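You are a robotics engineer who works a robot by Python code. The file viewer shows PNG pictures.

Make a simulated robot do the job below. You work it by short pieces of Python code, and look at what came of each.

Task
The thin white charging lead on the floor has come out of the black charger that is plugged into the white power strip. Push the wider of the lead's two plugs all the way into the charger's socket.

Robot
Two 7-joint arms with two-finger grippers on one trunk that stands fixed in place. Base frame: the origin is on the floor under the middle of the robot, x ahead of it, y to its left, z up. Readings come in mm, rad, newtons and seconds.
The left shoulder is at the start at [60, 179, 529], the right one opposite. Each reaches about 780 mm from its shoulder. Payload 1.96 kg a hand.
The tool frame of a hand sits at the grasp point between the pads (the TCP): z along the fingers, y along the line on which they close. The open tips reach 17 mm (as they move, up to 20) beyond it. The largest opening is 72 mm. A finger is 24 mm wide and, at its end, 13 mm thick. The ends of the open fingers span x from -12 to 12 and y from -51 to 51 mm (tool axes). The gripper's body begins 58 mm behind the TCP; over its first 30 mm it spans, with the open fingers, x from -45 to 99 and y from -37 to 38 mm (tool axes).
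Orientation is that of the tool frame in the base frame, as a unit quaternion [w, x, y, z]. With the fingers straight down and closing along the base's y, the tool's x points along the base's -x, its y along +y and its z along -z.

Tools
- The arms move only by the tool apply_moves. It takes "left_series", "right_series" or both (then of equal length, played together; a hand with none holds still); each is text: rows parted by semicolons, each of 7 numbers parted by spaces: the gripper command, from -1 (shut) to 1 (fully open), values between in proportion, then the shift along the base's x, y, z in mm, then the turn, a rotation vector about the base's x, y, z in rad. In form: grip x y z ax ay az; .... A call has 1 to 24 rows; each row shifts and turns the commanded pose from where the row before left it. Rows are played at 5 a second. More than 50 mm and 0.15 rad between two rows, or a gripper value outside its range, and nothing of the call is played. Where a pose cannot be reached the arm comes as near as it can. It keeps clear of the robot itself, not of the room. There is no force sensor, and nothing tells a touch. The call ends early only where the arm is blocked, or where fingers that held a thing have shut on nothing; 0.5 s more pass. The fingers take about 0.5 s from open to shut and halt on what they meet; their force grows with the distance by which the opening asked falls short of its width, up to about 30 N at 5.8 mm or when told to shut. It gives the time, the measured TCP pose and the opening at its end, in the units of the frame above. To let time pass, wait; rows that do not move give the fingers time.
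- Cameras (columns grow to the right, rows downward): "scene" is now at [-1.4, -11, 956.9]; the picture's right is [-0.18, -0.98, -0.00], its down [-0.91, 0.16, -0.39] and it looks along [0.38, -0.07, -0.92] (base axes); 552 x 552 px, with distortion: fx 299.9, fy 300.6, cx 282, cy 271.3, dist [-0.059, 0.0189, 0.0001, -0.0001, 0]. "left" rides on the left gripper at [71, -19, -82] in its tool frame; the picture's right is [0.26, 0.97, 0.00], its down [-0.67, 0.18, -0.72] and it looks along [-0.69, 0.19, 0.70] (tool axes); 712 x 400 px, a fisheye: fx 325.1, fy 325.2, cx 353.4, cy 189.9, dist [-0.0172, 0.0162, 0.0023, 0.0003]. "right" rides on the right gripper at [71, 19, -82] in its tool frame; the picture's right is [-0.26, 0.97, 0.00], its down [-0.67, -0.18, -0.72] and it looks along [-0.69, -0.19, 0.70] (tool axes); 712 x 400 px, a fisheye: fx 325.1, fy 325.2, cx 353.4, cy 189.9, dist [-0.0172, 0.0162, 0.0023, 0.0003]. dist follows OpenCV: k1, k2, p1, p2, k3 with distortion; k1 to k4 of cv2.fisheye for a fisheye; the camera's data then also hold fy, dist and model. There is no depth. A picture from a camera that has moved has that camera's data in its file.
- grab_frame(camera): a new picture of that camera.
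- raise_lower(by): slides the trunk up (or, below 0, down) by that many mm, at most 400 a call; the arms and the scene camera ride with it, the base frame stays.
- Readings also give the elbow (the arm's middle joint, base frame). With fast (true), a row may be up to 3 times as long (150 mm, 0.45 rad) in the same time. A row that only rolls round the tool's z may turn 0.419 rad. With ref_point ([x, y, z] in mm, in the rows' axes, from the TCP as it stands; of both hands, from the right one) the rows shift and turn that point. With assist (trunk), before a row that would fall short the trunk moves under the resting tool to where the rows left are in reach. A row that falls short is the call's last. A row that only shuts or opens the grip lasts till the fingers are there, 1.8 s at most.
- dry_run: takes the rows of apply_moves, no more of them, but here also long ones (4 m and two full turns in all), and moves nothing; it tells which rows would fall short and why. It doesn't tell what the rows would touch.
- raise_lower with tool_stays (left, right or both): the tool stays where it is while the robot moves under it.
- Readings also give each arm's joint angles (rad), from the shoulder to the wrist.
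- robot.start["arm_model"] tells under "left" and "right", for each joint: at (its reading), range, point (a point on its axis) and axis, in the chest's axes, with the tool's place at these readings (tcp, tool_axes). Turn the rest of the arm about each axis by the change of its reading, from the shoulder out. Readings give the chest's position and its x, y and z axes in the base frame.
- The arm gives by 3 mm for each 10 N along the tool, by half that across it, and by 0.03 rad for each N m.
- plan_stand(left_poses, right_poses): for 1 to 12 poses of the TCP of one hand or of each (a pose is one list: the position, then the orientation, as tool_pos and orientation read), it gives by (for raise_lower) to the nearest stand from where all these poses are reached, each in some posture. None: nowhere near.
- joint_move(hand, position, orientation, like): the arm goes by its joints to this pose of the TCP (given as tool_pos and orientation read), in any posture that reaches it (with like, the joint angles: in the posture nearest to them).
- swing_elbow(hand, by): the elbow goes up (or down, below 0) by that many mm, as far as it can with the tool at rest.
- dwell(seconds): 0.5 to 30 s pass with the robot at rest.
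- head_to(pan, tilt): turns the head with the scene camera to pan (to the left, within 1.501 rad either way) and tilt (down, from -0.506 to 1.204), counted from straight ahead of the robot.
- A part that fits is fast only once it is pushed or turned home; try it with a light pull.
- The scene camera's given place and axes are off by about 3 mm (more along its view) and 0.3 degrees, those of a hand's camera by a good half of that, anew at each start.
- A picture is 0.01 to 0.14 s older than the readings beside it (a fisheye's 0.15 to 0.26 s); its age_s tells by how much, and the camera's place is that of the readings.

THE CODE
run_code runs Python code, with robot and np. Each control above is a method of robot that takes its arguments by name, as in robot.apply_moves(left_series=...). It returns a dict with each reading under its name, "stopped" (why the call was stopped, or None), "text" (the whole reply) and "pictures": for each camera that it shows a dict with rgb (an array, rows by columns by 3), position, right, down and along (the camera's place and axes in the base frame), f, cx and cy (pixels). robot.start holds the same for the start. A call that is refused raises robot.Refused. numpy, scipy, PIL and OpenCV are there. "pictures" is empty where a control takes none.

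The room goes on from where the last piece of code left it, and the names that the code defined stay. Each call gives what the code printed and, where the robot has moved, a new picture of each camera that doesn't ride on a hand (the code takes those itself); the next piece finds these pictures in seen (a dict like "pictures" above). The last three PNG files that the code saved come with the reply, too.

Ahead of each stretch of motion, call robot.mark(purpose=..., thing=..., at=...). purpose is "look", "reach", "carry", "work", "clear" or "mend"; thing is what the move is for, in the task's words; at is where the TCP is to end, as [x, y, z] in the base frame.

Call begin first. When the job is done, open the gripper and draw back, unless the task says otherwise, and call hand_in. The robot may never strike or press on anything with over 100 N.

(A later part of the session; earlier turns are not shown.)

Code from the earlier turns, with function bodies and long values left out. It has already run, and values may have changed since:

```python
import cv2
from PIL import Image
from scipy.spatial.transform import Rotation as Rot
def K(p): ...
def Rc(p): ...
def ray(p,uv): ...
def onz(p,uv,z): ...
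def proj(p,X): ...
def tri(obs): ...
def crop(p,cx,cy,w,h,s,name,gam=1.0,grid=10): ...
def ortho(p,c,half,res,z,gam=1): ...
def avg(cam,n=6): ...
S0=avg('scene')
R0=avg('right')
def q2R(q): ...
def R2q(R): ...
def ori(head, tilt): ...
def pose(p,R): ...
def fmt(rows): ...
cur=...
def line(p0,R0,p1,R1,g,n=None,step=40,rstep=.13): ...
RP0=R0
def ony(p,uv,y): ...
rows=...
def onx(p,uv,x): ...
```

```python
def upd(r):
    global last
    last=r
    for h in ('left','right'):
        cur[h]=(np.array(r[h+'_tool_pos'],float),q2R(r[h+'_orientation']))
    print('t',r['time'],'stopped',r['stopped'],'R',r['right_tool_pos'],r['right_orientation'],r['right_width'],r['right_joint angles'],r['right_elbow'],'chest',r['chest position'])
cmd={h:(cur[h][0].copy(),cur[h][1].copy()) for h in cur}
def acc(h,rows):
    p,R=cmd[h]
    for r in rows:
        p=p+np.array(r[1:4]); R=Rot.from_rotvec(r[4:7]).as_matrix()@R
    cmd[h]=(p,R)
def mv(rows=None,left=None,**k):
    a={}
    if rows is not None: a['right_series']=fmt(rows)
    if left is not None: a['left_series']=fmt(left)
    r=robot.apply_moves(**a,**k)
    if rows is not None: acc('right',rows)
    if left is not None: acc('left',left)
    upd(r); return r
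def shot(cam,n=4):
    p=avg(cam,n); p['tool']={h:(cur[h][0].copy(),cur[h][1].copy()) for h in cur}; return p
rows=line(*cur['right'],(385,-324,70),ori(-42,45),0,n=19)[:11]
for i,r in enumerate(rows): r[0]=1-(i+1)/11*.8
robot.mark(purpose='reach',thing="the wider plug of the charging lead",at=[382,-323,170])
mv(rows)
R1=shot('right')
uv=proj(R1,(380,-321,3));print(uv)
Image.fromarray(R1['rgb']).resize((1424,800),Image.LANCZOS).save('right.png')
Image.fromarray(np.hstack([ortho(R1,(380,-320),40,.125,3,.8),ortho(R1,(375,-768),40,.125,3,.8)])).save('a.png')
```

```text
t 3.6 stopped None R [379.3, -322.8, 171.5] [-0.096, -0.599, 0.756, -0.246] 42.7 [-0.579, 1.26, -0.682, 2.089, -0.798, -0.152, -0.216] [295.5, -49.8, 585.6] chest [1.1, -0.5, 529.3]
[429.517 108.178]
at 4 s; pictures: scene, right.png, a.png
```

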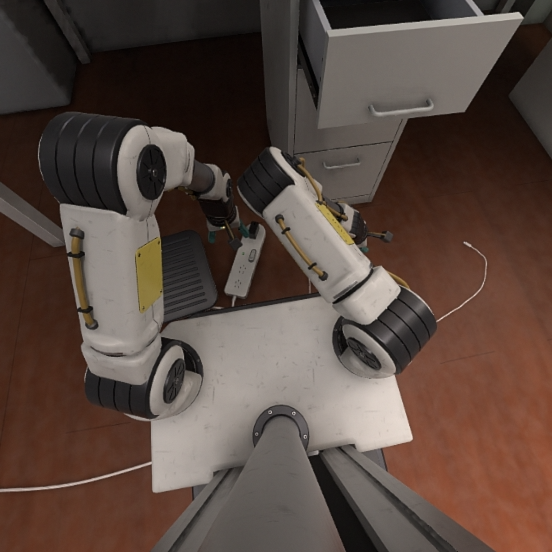

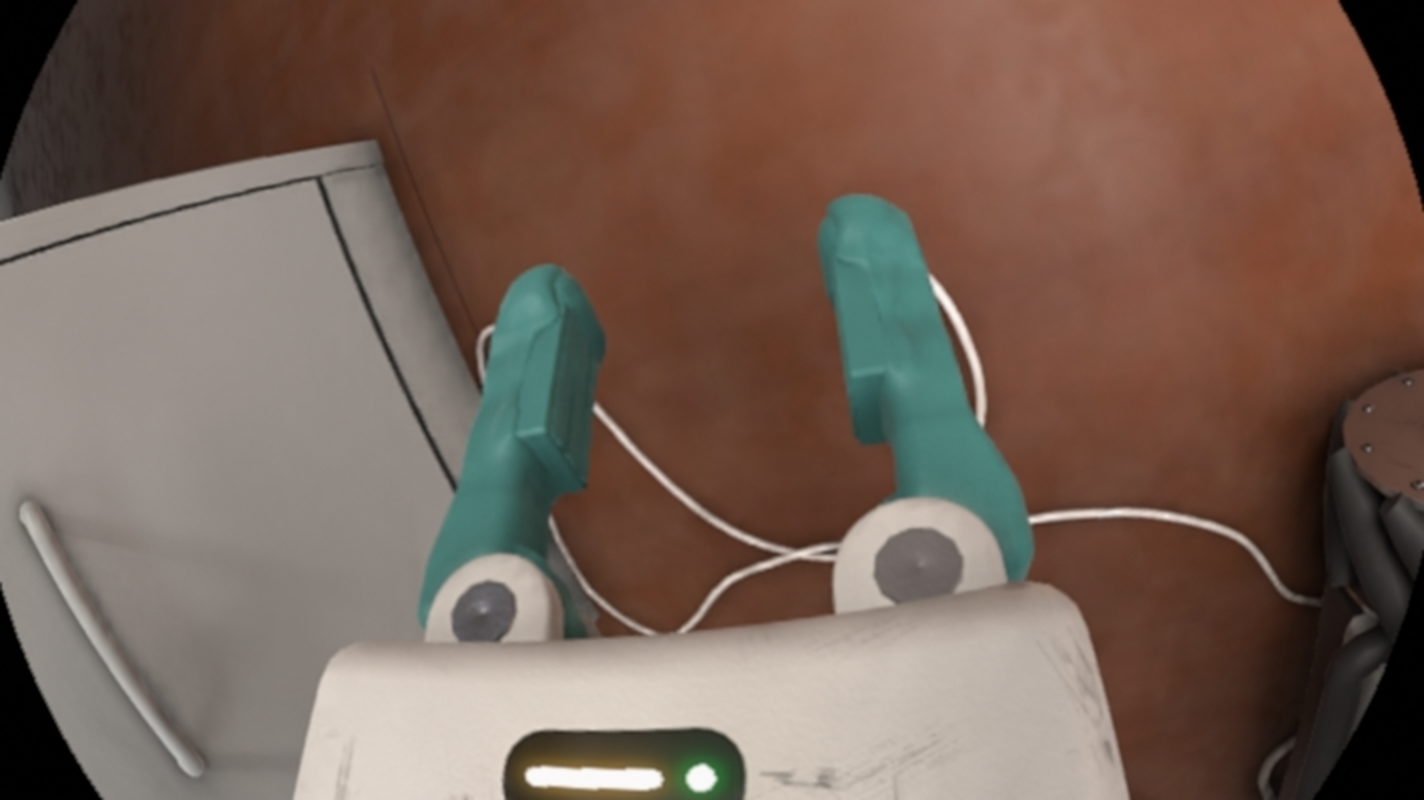

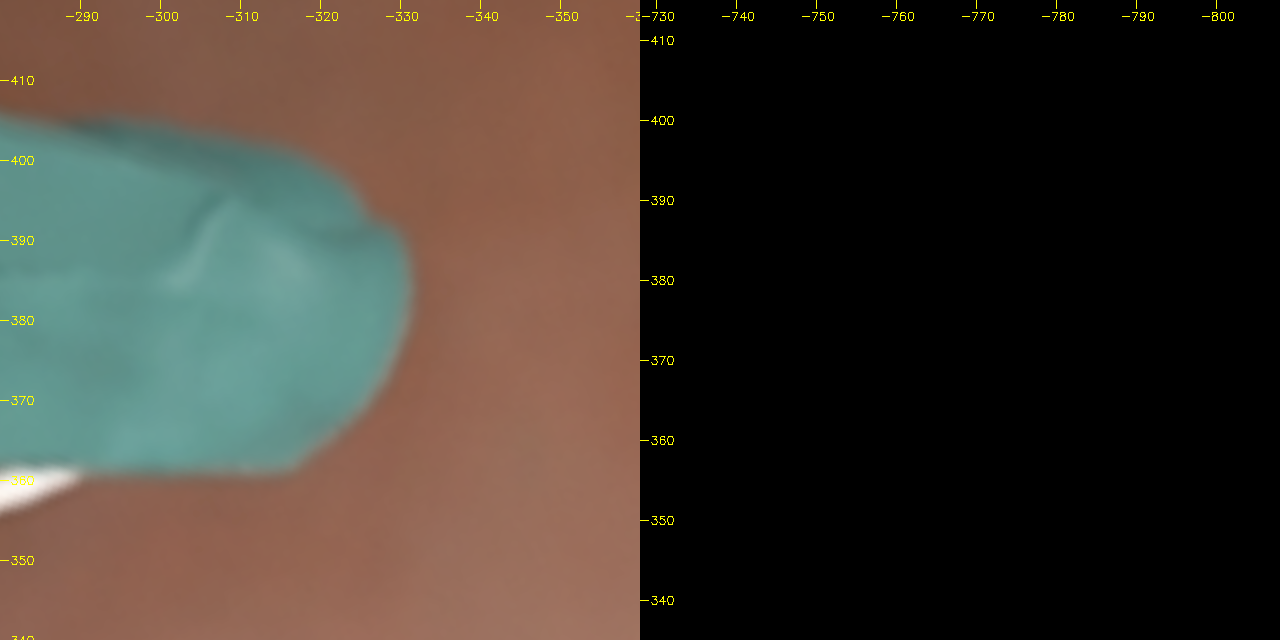

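```python
S1=shot('scene',6)
Image.fromarray(np.hstack([ortho(S0,(385,-322),40,.125,3,.6),ortho(S1,(378,-768),40,.125,3,.6)])).save('a.png')
Image.fromarray(np.hstack([crop(R1,275,190,120,140,6,None,.8,20)[0],crop(R1,440,160,120,140,6,None,.8,20)[0]])).save('b.png')
def camat(h,p,R):
    # predicted hand camera for a tool pose
    ref={'right':R1,'left':Lref}[h]; p0,R0_=ref['tool'][h]
    T=R@R0_.T; c=dict(ref)
    c['position']=np.array(p)+T@(ref['position']-p0)
    for k in ('right','down','along'): c[k]=T@ref[k]
    return c
Lref=shot('left')
for p in [(385,-324,70),(380,-319,55),(378,-317,45)]:
    print(proj(camat('right',p,ori(-42,45)),[(380,-321,3),(390,-330,3),(372,-314,3)]))
```

```text
[[381.707 184.336]
 [376.954 159.777]
 [385.656 203.737]]
[[376.671 170.458]
 [371.443 143.806]
 [381.044 191.665]]
[[373.314 163.75 ]
 [367.745 135.493]
 [377.992 186.332]]
at 4 s; pictures: a.png, b.png
```

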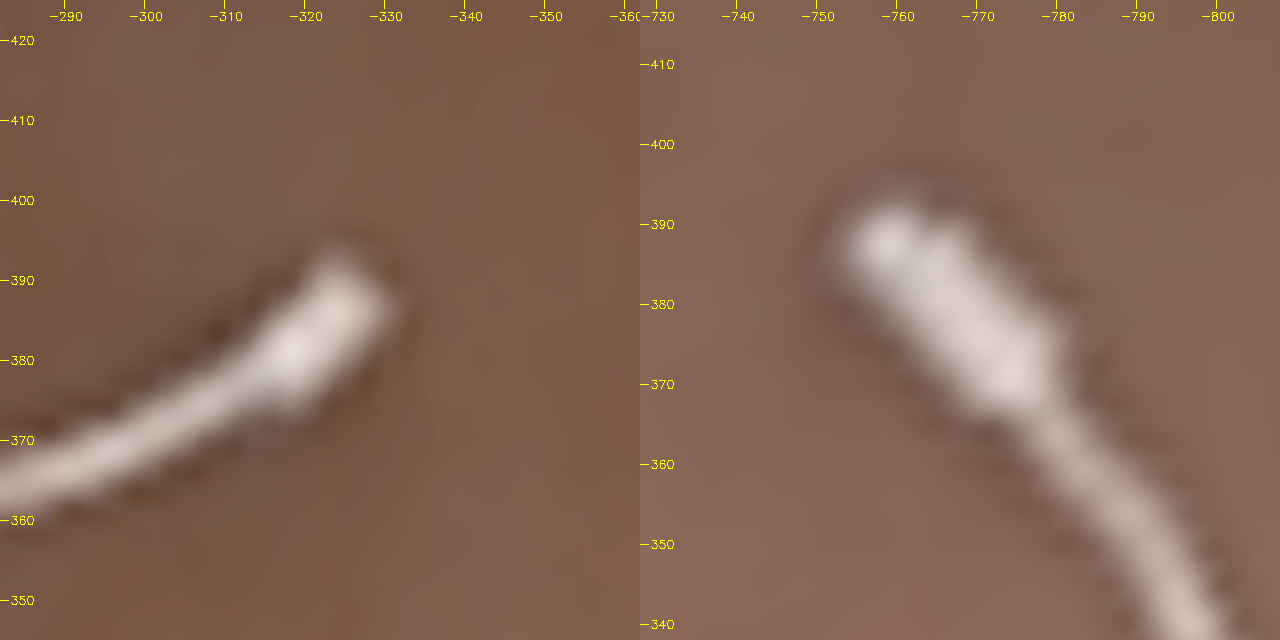

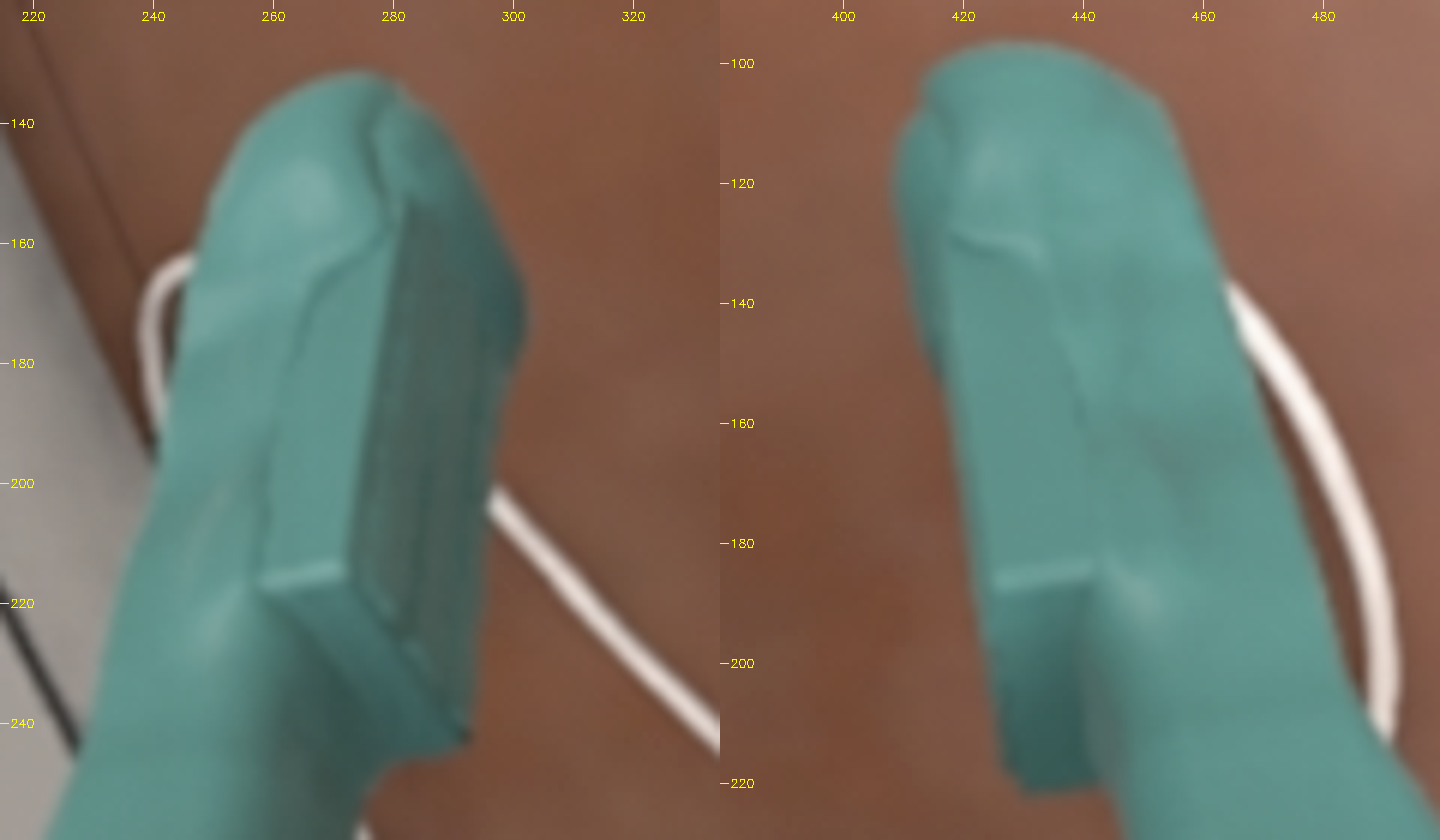

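```python
rows=line(*cmd['right'],(385,-324,70),ori(-42,45),.2,n=8)
p,R=cmd['right']
for i,r in enumerate(rows):
    p=p+np.array(r[1:4]); R=Rot.from_rotvec(r[4:7]).as_matrix()@R
    print(i,p,proj(camat('right',p,R),[(380,-321,3),(390,-330,3),(372,-314,3)]).round().tolist())
robot.mark(purpose='reach',thing="the wider plug of the charging lead",at=[384,-324,95])
mv(rows[:6])
R2=shot('right')
Image.fromarray(R2['rgb']).resize((1424,800),Image.LANCZOS).save('right.png')
Image.fromarray(np.hstack([ortho(R2,(380,-320),40,.125,3,.8),ortho(RP0,(375,-768),40,.125,3,.8)])).save('a.png')
```

```text
0 [ 382.163 -323.374  157.611] [[430.0, 121.0], [415.0, 112.0], [442.0, 128.0]]
1 [ 382.568 -323.463  145.095] [[426.0, 133.0], [412.0, 122.0], [438.0, 141.0]]
2 [ 382.974 -323.553  132.579] [[421.0, 144.0], [407.0, 131.0], [432.0, 155.0]]
3 [ 383.379 -323.642  120.063] [[414.0, 155.0], [402.0, 139.0], [424.0, 167.0]]
4 [ 383.784 -323.732  107.547] [[407.0, 164.0], [396.0, 146.0], [416.0, 178.0]]
5 [ 384.189 -323.821   95.032] [[399.0, 172.0], [390.0, 152.0], [406.0, 188.0]]
6 [ 384.595 -323.911   82.516] [[390.0, 179.0], [383.0, 157.0], [396.0, 196.0]]
7 [ 385. -324.   70.] [[382.0, 184.0], [377.0, 160.0], [386.0, 204.0]]
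t 6.0 stopped None R [382.6, -324.1, 96.0] [0.13, 0.817, -0.45, 0.336] 42.7 [-0.895, 1.82, -0.707, 1.965, 0.037, -0.449, -1.157] [237.5, 7.5, 439.4] chest [1.0, -0.5, 529.0]
at 6 s; pictures: scene, right.png, a.png
```

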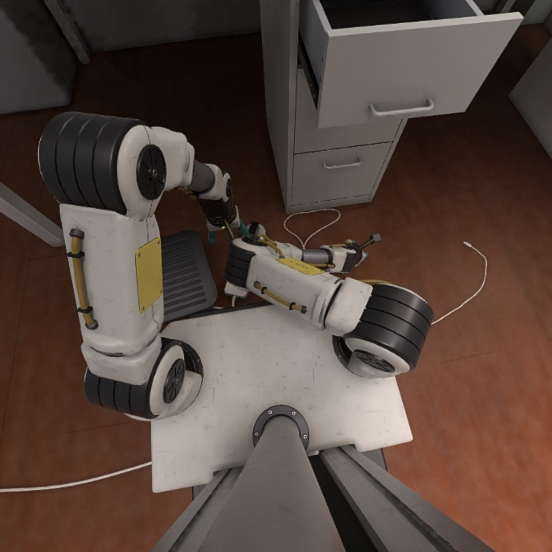

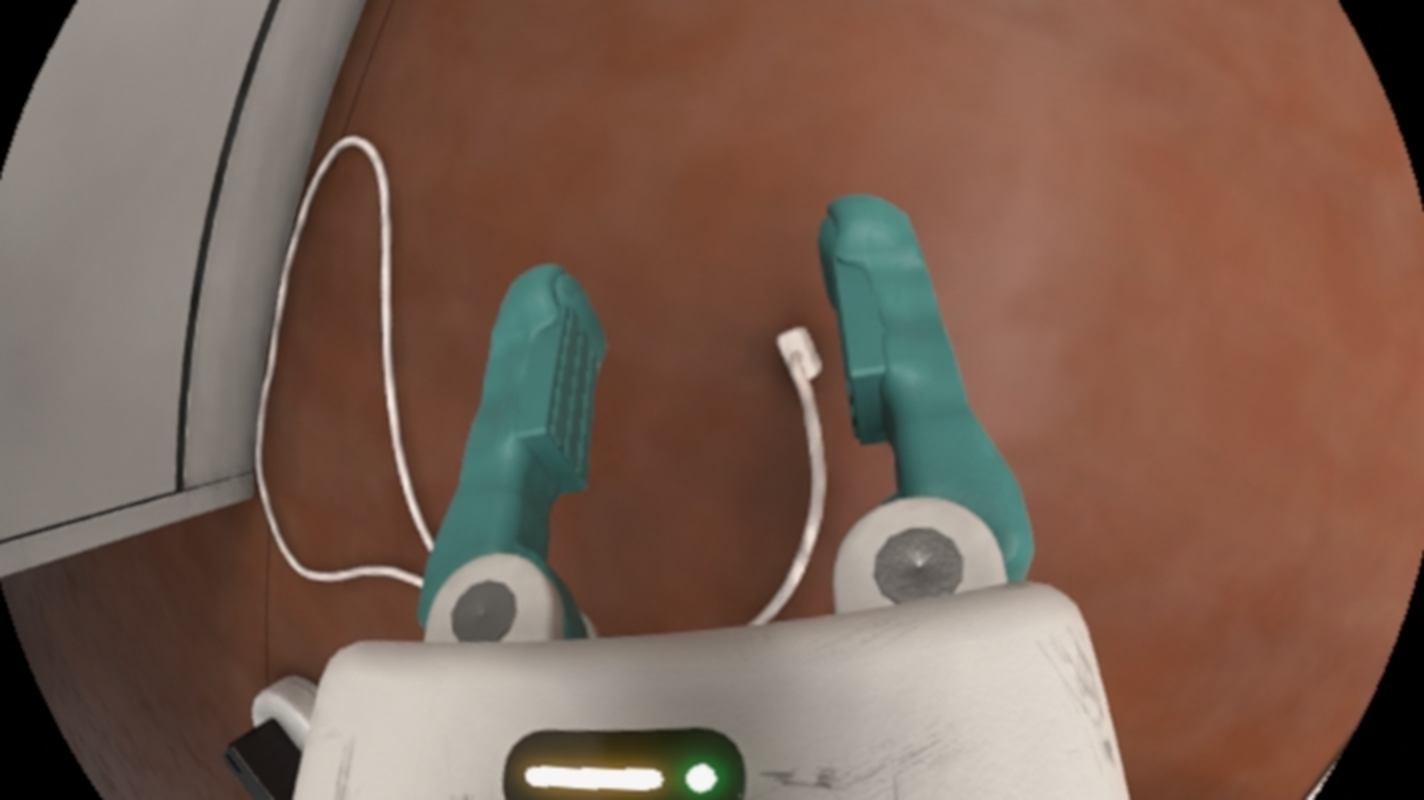

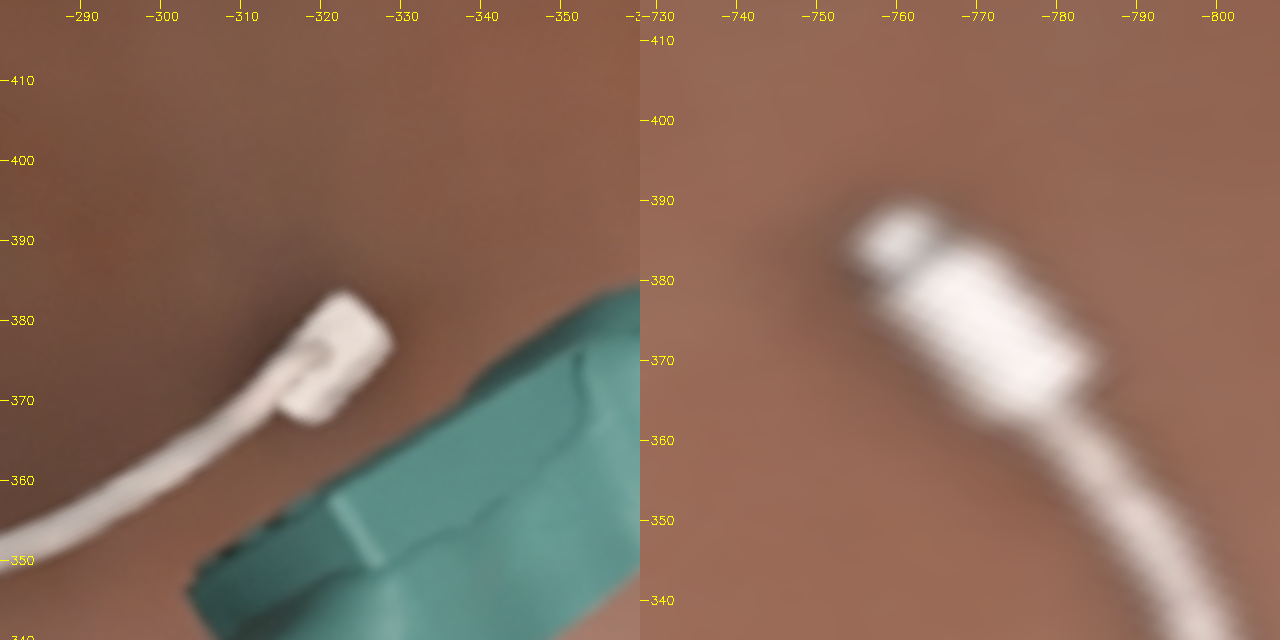

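```python
R2=shot('right',10)
print(R2['position'],ray(R2,(399,176)))
def stretch(a,lo,hi): return (np.clip((a.astype(float)-lo)/(hi-lo),0,1)*255).astype(np.uint8)
a=crop(R2,400,182,44,56,16,None,1,10)[0]
b=crop(stretch(R2['rgb'],150,245),400,182,44,56,16,None,1,10)[0]
Image.fromarray(np.hstack([a,b])).save('a.png')
b=crop(stretch(R2['rgb'],30,130),380,230,200,180,5,'b.png',1,20)[0]
print(tri([(S0,(350.3,262)),(R2,(399.5,176))]))
for z in (0,10,20,30,40): print(z,onz(S0,(350.3,262),z),onz(R2,(399.5,176),z),onz(RP0,(355.3,0.3),z),onz(R2,(390,167),z))
```

```text
[ 357.1 -341.1  202. ] [ 0.091  0.099 -0.991]
(array([ 376.611, -320.561,   13.806]), [array([0.7, 0.6]), array([-5.1,  1.2])])
0 [ 384.779 -323.408    0.   ] [ 375.389 -321.018    0.   ] [ 387.457 -322.695    0.   ] [ 383.118 -323.803    0.   ]
10 [ 380.743 -320.144   10.   ] [ 374.484 -322.012   10.   ] [ 385.383 -322.205   10.   ] [ 381.83 -324.66   10.  ]
20 [ 376.707 -316.879   20.   ] [ 373.578 -323.006   20.   ] [ 383.308 -321.715   20.   ] [ 380.542 -325.516   20.   ]
30 [ 372.671 -313.614   30.   ] [ 372.673 -324.      30.   ] [ 381.234 -321.225   30.   ] [ 379.254 -326.372   30.   ]
40 [ 368.636 -310.349   40.   ] [ 371.767 -324.995   40.   ] [ 379.16  -320.735   40.   ] [ 377.966 -327.229   40.   ]
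at 6 s; pictures: a.png, b.png
```

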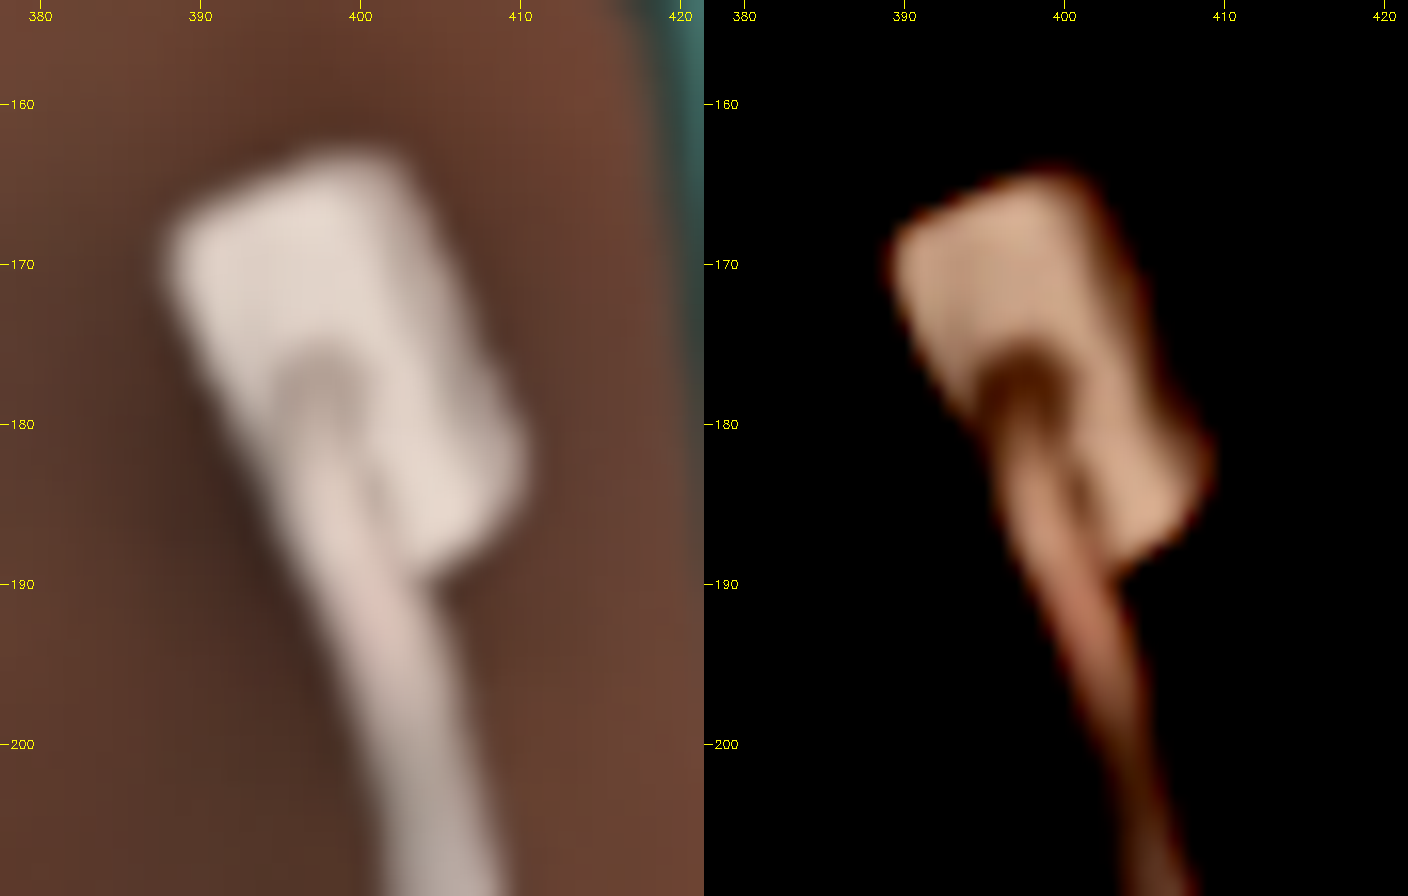

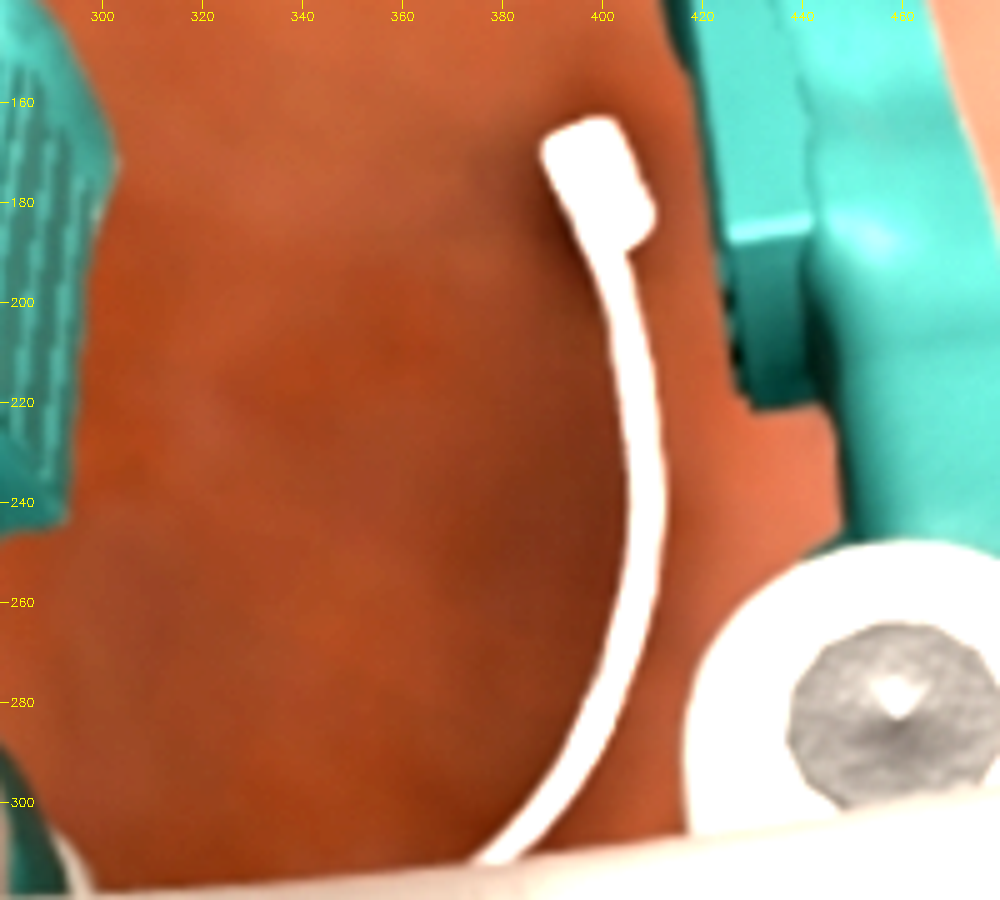

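```python
def orth(p,c,half,res,z,gam=1,g=50):
    n=int(2*half/res)
    xs=c[0]+half-(np.arange(n)+.5)*res; ys=c[1]+half-(np.arange(n)+.5)*res
    X,Y=np.meshgrid(xs,ys,indexing='ij')
    uv=proj(p,np.c_[X.ravel(),Y.ravel(),np.full(X.size,z)]).reshape(n,n,2).astype(np.float32)
    a=cv2.remap(p['rgb'],uv[...,0],uv[...,1],cv2.INTER_CUBIC)
    a=((a/255.)**gam*255).astype(np.uint8)
    for x in range(int(np.ceil((c[0]-half)/g))*g,int(c[0]+half),g):
        r=int((c[0]+half-x)/res); cv2.line(a,(0,r),(8,r),(255,255,255),1); cv2.putText(a,str(x),(10,r+4),0,.4,(255,255,255),1)
    for y in range(int(np.ceil((c[1]-half)/g))*g,int(c[1]+half),g):
        q=int((c[1]+half-y)/res); cv2.line(a,(q,0),(q,8),(255,255,255),1); cv2.putText(a,str(y),(q-16,20),0,.4,(255,255,255),1)
    return a
ims=[orth(p,(450,-250),190,.35,2)[...,2] for p in (S0,R1,R2)]
Image.fromarray(np.dstack([stretch(ims[0],30,150),stretch(ims[1],60,220),stretch(ims[2],60,200)])).save('a.png')
print(R1['position'])
S2=shot('scene');crop(S2,340,255,100,70,12,'b.png',.7)
```

```text
[ 330.8 -341.3  266.9]
at 6 s; pictures: a.png, b.png
```

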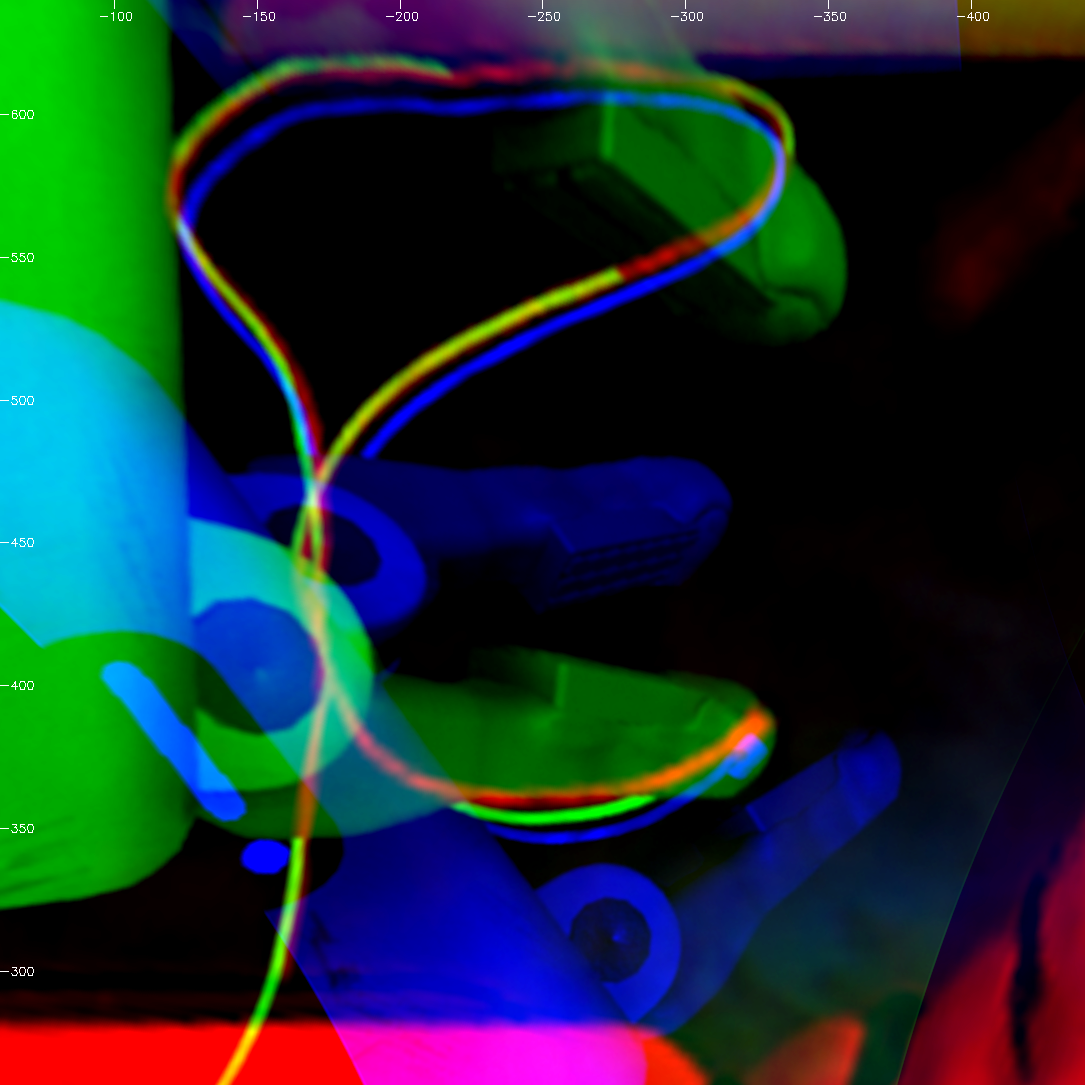

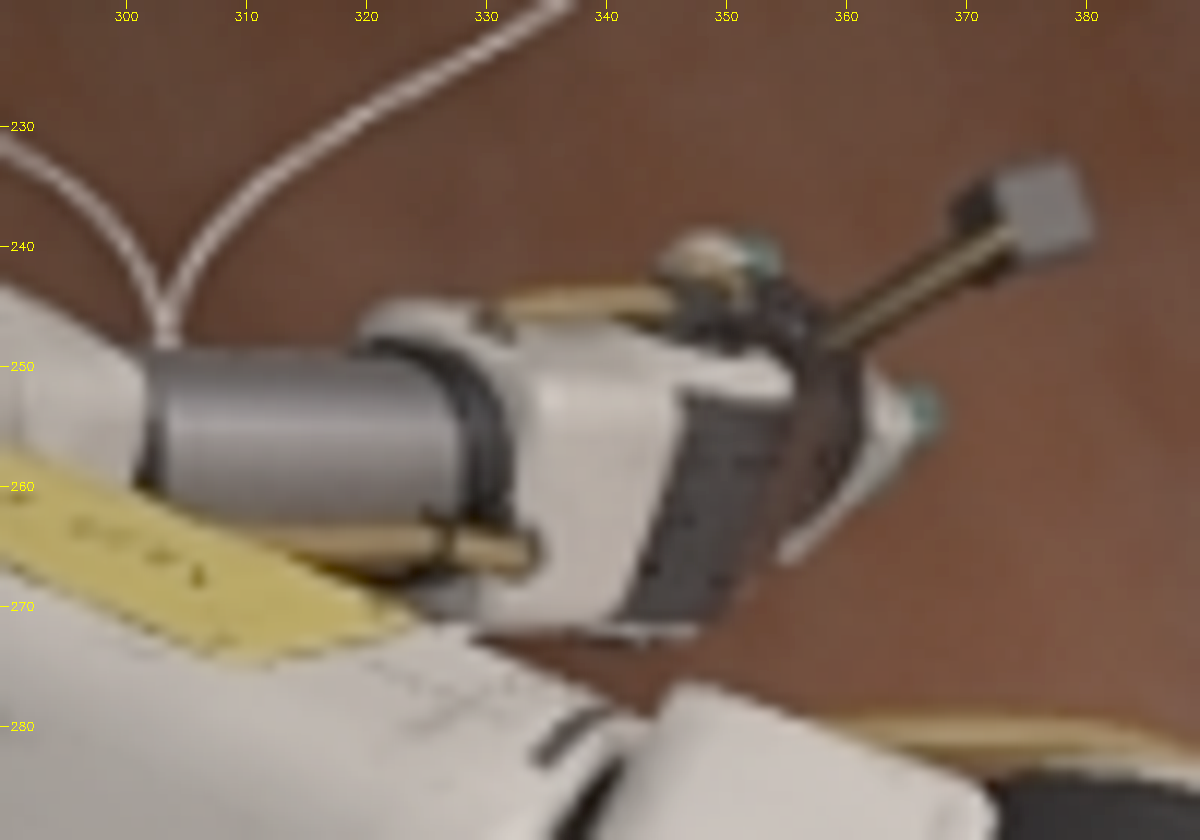

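```python
rows=line(*cmd['right'],(395,-336,72),ori(-44,-25),.2,n=9)
print(robot.dry_run(right_series=fmt(rows))['text'],np.linalg.norm(rows[0][4:]))
p,R=cmd['right']
for i,r in enumerate(rows):
    p=p+np.array(r[1:4]); R=Rot.from_rotvec(r[4:7]).as_matrix()@R
    c=camat('right',p,R)
    print(i,p,c['position'],proj(c,[(378,-321,0),(378,-321,30)]).round().tolist())
robot.mark(purpose='reach',thing="the wider plug of the charging lead",at=[391,-332,80])
mv(rows[:6])
R3=shot('right',8)
Image.fromarray(R3['rgb']).resize((1424,800),Image.LANCZOS).save('right.png')
u=proj(R3,(378,-321,15));crop(R3,u[0],u[1],90,90,11,'a.png',.8)
```

```text
every row is in reach 0.133381428346131
0 [ 385.391 -325.174   92.473] [ 371.011 -350.284  197.155] [[396.0, 158.0], [390.0, 165.0]]
1 [ 386.592 -326.527   89.913] [ 382.454 -361.632  192.608] [[389.0, 143.0], [386.0, 154.0]]
2 [ 387.793 -327.881   87.354] [ 393.885 -372.438  186.214] [[383.0, 129.0], [381.0, 145.0]]
3 [ 388.994 -329.234   84.795] [ 405.124 -382.535  178.04 ] [[377.0, 115.0], [377.0, 136.0]]
4 [ 390.195 -330.587   82.236] [ 415.991 -391.767  168.186] [[372.0, 102.0], [372.0, 128.0]]
5 [ 391.396 -331.94    79.677] [ 426.316 -399.994  156.781] [[366.0, 90.0], [369.0, 121.0]]
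6 [ 392.598 -333.294   77.118] [ 435.936 -407.093  143.984] [[361.0, 78.0], [365.0, 115.0]]
7 [ 393.799 -334.647   74.559] [ 444.702 -412.964  129.975] [[356.0, 67.0], [362.0, 109.0]]
8 [ 395. -336.   72.] [ 452.479 -417.526  114.958] [[351.0, 57.0], [358.0, 104.0]]
t 7.6 stopped None R [391.2, -332.2, 80.5] [-0.013, 0.912, -0.41, -0.02] 42.7 [-0.08, 1.459, -0.565, 1.616, -1.735, -0.611, -0.532] [330.9, -173.5, 531.8] chest [1.2, -0.8, 529.0]
at 8 s; pictures: scene, right.png, a.png
```

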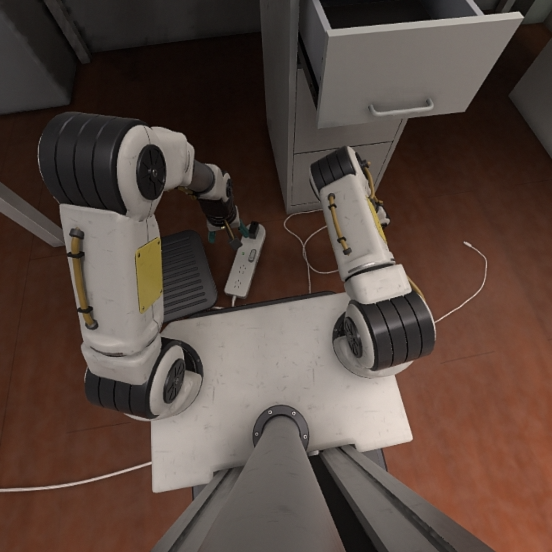

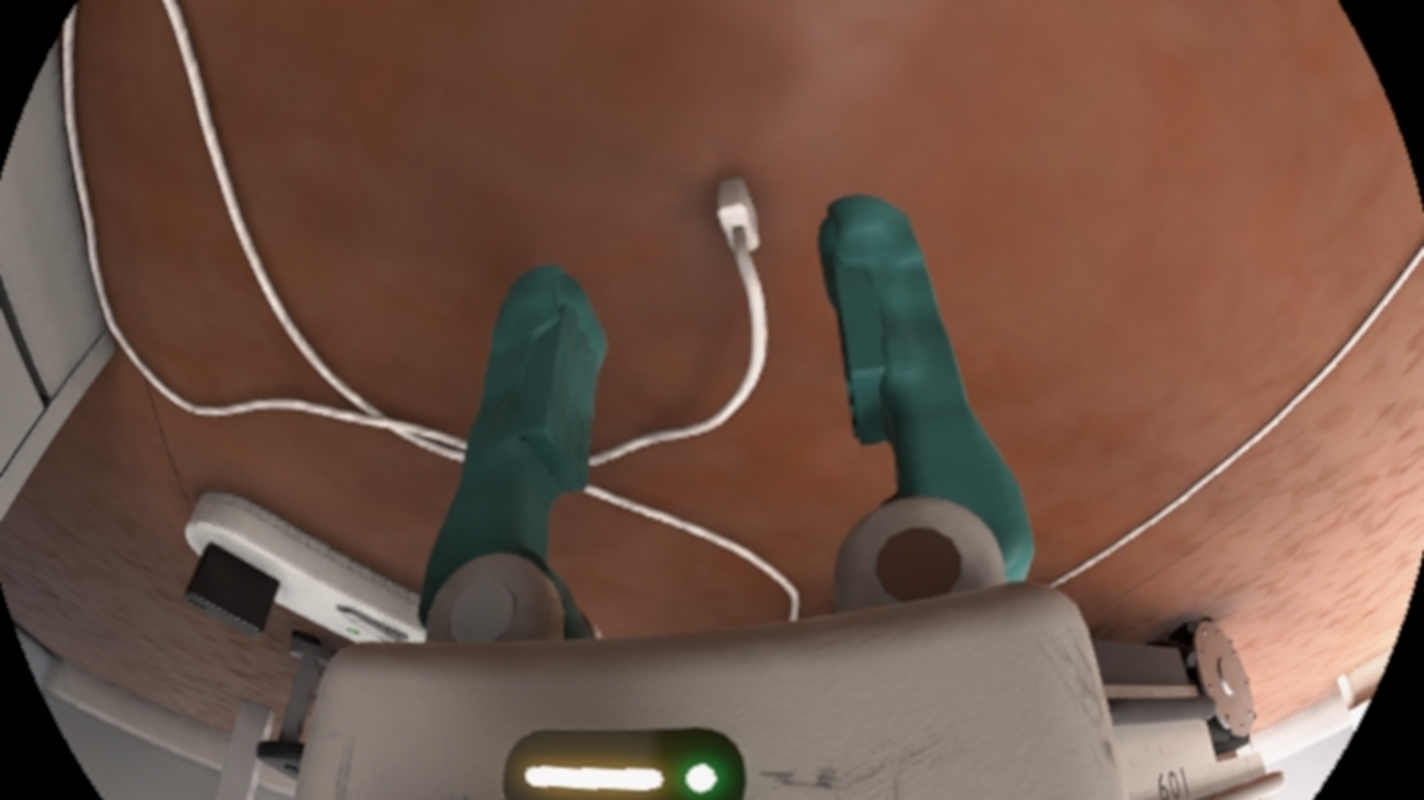

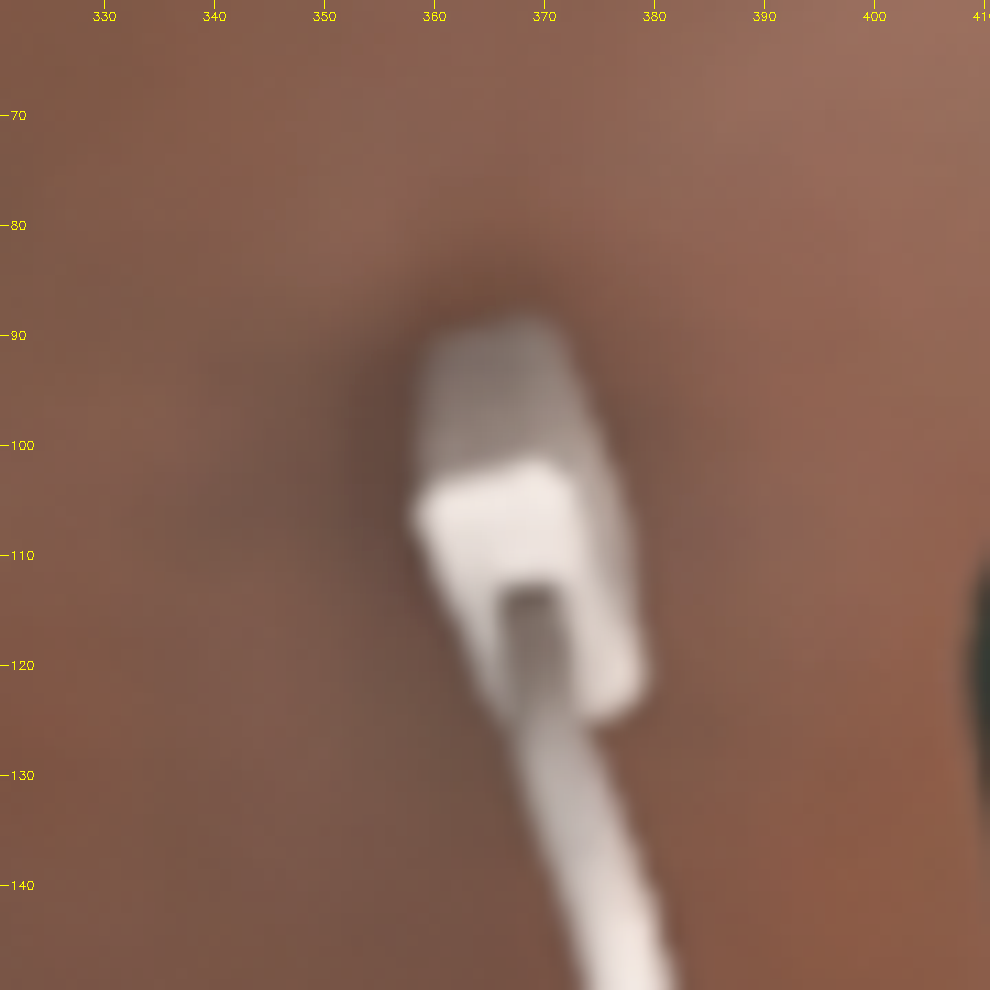

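```python
ims=[orth(p,(450,-250),190,.35,2)[...,2] for p in (RP0,R3,R2)]
Image.fromarray(np.dstack([stretch(ims[0],60,220),stretch(ims[1],60,220),stretch(ims[2],60,200)])).save('a.png')
print('cable exit',tri([(R2,(398,177.5)),(R3,(368.7,114.5))]))
print('corner1',tri([(R2,(388.5,167.8)),(R3,(358.5,104.3))]))
print('corner2',tri([(R2,(399.5,163.2)),(R3,(371.3,101))]))
print('corner3',tri([(R2,(408.3,186.7)),(R3,(379,123.5))]))
a=crop(stretch(R3['rgb'],40,130),367,100,50,60,14,None,1,10)[0]
b=crop(R3,367,100,50,60,14,None,1,10)[0]
Image.fromarray(np.hstack([a,b])).save('b.png')
for p in (RP0,R1,R2,R3):
    if 'tool' in p:
        t,R=p['tool']['right']; print(R.T@(p['position']-t),R.T@p['along'],R.T@p['right'])
print(cmd['right'][0],Rot.from_matrix(cur['right'][1]@cmd['right'][1].T).as_rotvec())
```

```text
cable exit (array([ 375.131, -320.851,   19.948]), [array([-2.5,  0.9]), array([ 2.8, -0.9])])
corner1 (array([ 382.373, -323.675,   19.24 ]), [array([-2.5,  0.9]), array([ 2.8, -0.9])])
corner2 (array([ 377.631, -328.5  ,   19.487]), [array([-2.7,  1. ]), array([ 3.1, -1. ])])
corner3 (array([ 367.723, -318.441,   20.236]), [array([-2.6,  0.9]), array([ 2.8, -0.9])])
[ 70.645  18.716 -80.341] [-0.69  -0.189  0.699] [-0.264  0.965 -0.   ]
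[ 72.22   20.981 -80.742] [-0.69  -0.186  0.699] [-0.262  0.965 -0.001]
[ 71.195  19.195 -79.285] [-0.689 -0.187  0.7  ] [-0.26   0.966  0.002]
[ 391.396 -331.94    79.677] [ 0.005 -0.002  0.002]
at 8 s; pictures: a.png, b.png
```

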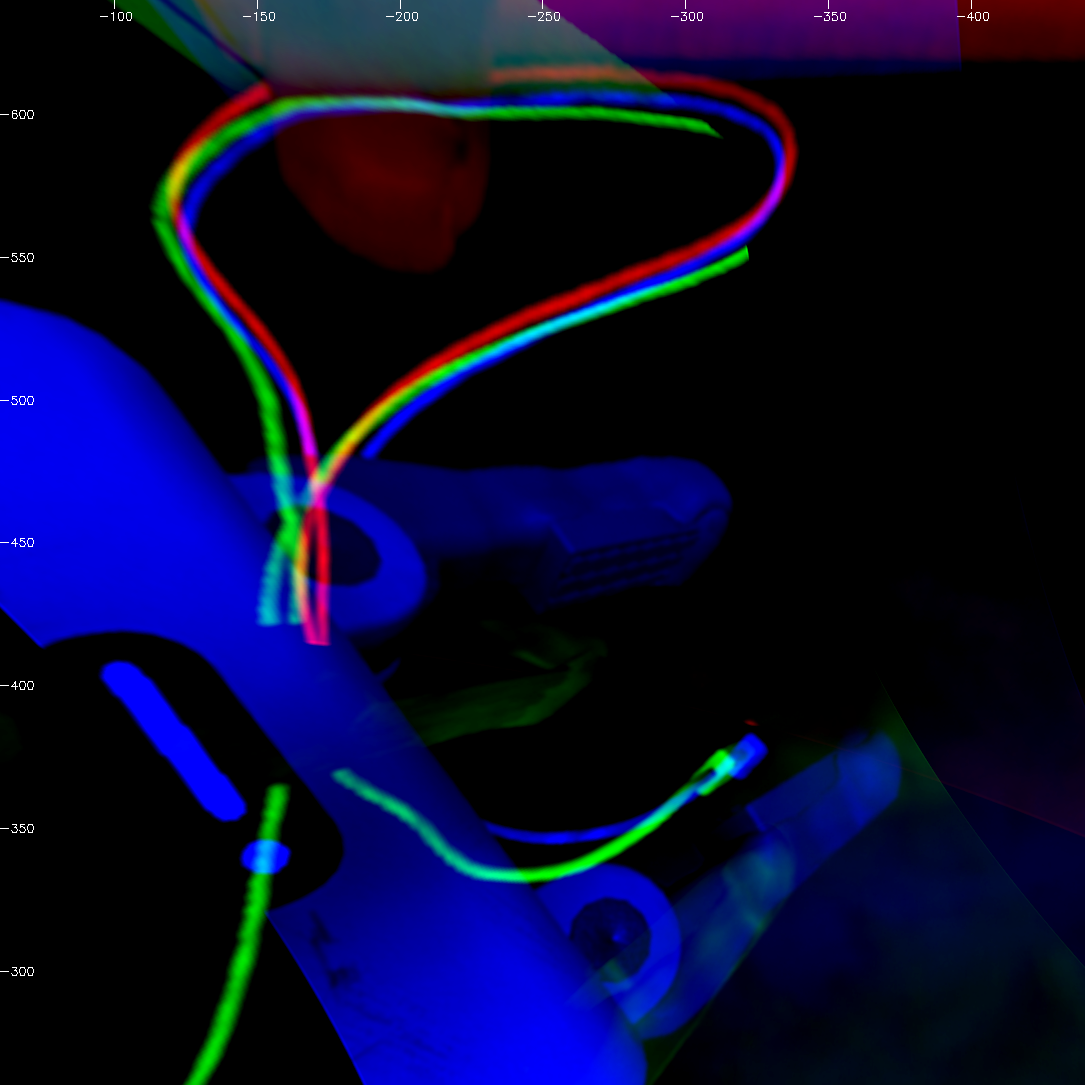

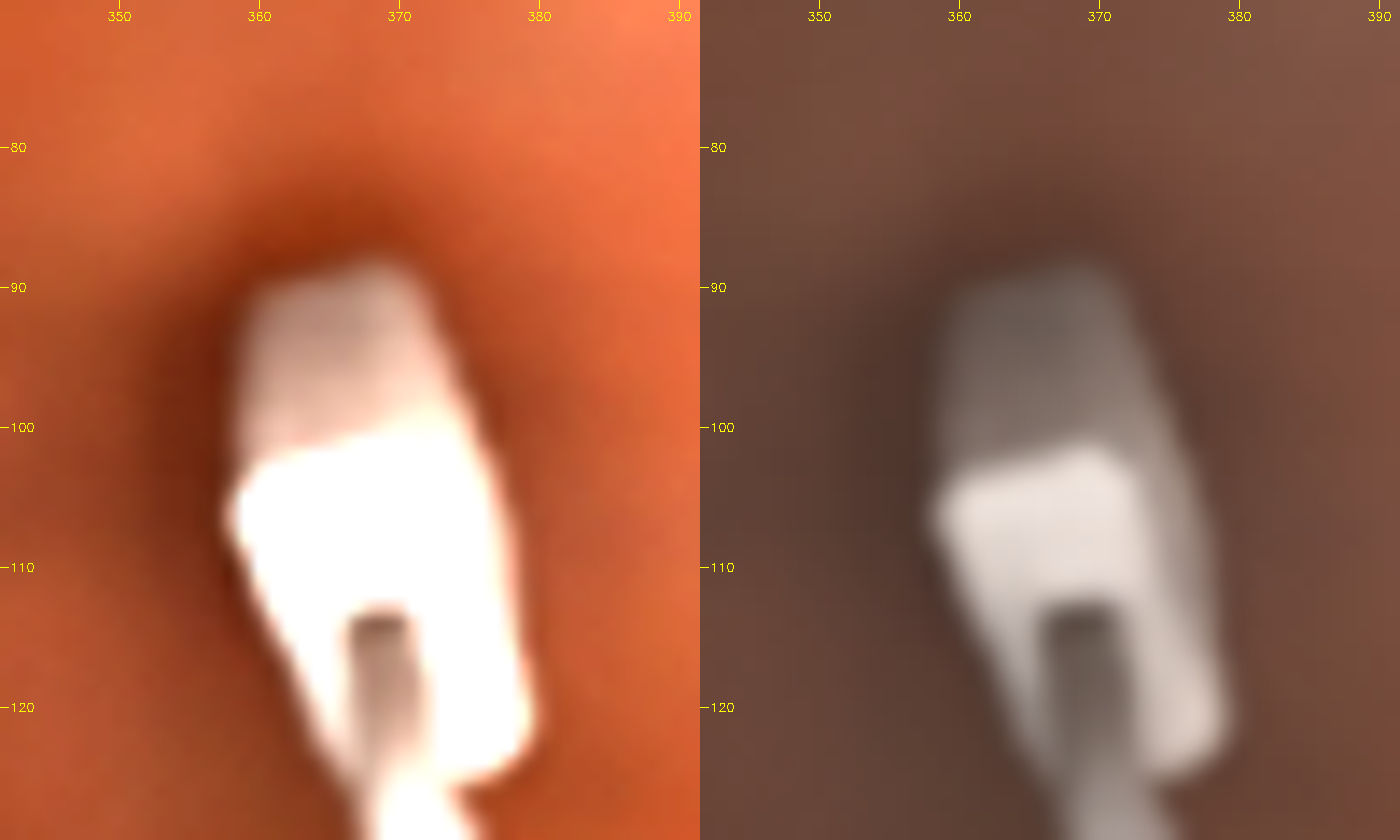

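```python
TC=dict(R3); t,R=R3['tool']['right']
TC['position']=np.array([71,19,-82.]); TC['right']=np.array([-.262,.965,0]);TC['along']=np.array([-.690,-.187,.699]);TC['down']=np.cross(TC['along'],TC['right'])
def symtri(uL,uR,c=None):
    c=c or TC
    o=c['position'];m=np.array([1,-1,1.])
    d1=ray(c,uR);d2=ray(c,uL)*m;o2=o*m
    A=np.zeros((3,3));b=np.zeros(3)
    for d,oo in((d1,o),(d2,o2)):
        M=np.eye(3)-np.outer(d,d);A+=M;b+=M@oo
    X=np.linalg.solve(A,b);return X,proj(c,X)-uR,proj(c,X*m)-uL
print('pad rear inner',symtri((271.8,214.5),(425,186.5)))
print('pad rear outer',symtri((257.5,216.7),(441.7,184.3)))
print('pad rear far',symtri((292.5,243),(429.5,221.5)))
print('pad front',symtri((280.5,158),(417.5,128)))
print('pivot',symtri((241.7,305.5),(459,283)))
print('tip',symtri((277,131.5),(424,96.5)))
print('open: pad rear inner',symtri((250.5,221),(450.5,184)),symtri((238,225),(466,182.5)))
Image.fromarray(np.hstack([crop(R2,275,190,100,130,7,None,.8,10)[0],crop(R2,440,160,100,130,7,None,.8,10)[0]])).save('b.png')
Image.fromarray(np.hstack([crop(RP0,245,200,100,130,7,None,.8,10)[0],crop(RP0,475,155,100,130,7,None,.8,10)[0]])).save('c.png')
L1=shot('left');Image.fromarray(L1['rgb']).resize((1424,800),Image.LANCZOS).save('left.png')
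```

```text
pad rear inner (array([ 10.119,  21.546, -23.962]), array([-0.011, -0.058]), array([0.009, 0.052]))
pad rear outer (array([ 10.638,  25.858, -24.556]), array([-0.139, -0.709]), array([0.108, 0.631]))
pad rear far (array([ -4.551,  21.372, -23.96 ]), array([-0.081, -0.454]), array([0.062, 0.42 ]))
pad front (array([ 9.854, 23.407,  1.856]), array([0.025, 0.12 ]), array([-0.025, -0.11 ]))
pivot (array([ 10.968,  24.616, -52.626]), array([-0.153, -0.934]), array([0.056, 0.801]))
tip (array([ 9.212, 28.861, 20.895]), array([0.125, 0.616]), array([-0.149, -0.563]))
open: pad rear inner (array([ 10.712,  28.045, -25.458]), array([0.057, 0.314]), array([-0.05 , -0.275])) (array([ 11.153,  31.915, -26.479]), array([0.114, 0.646]), array([-0.103, -0.555]))
at 8 s; pictures: b.png, c.png, left.png
```

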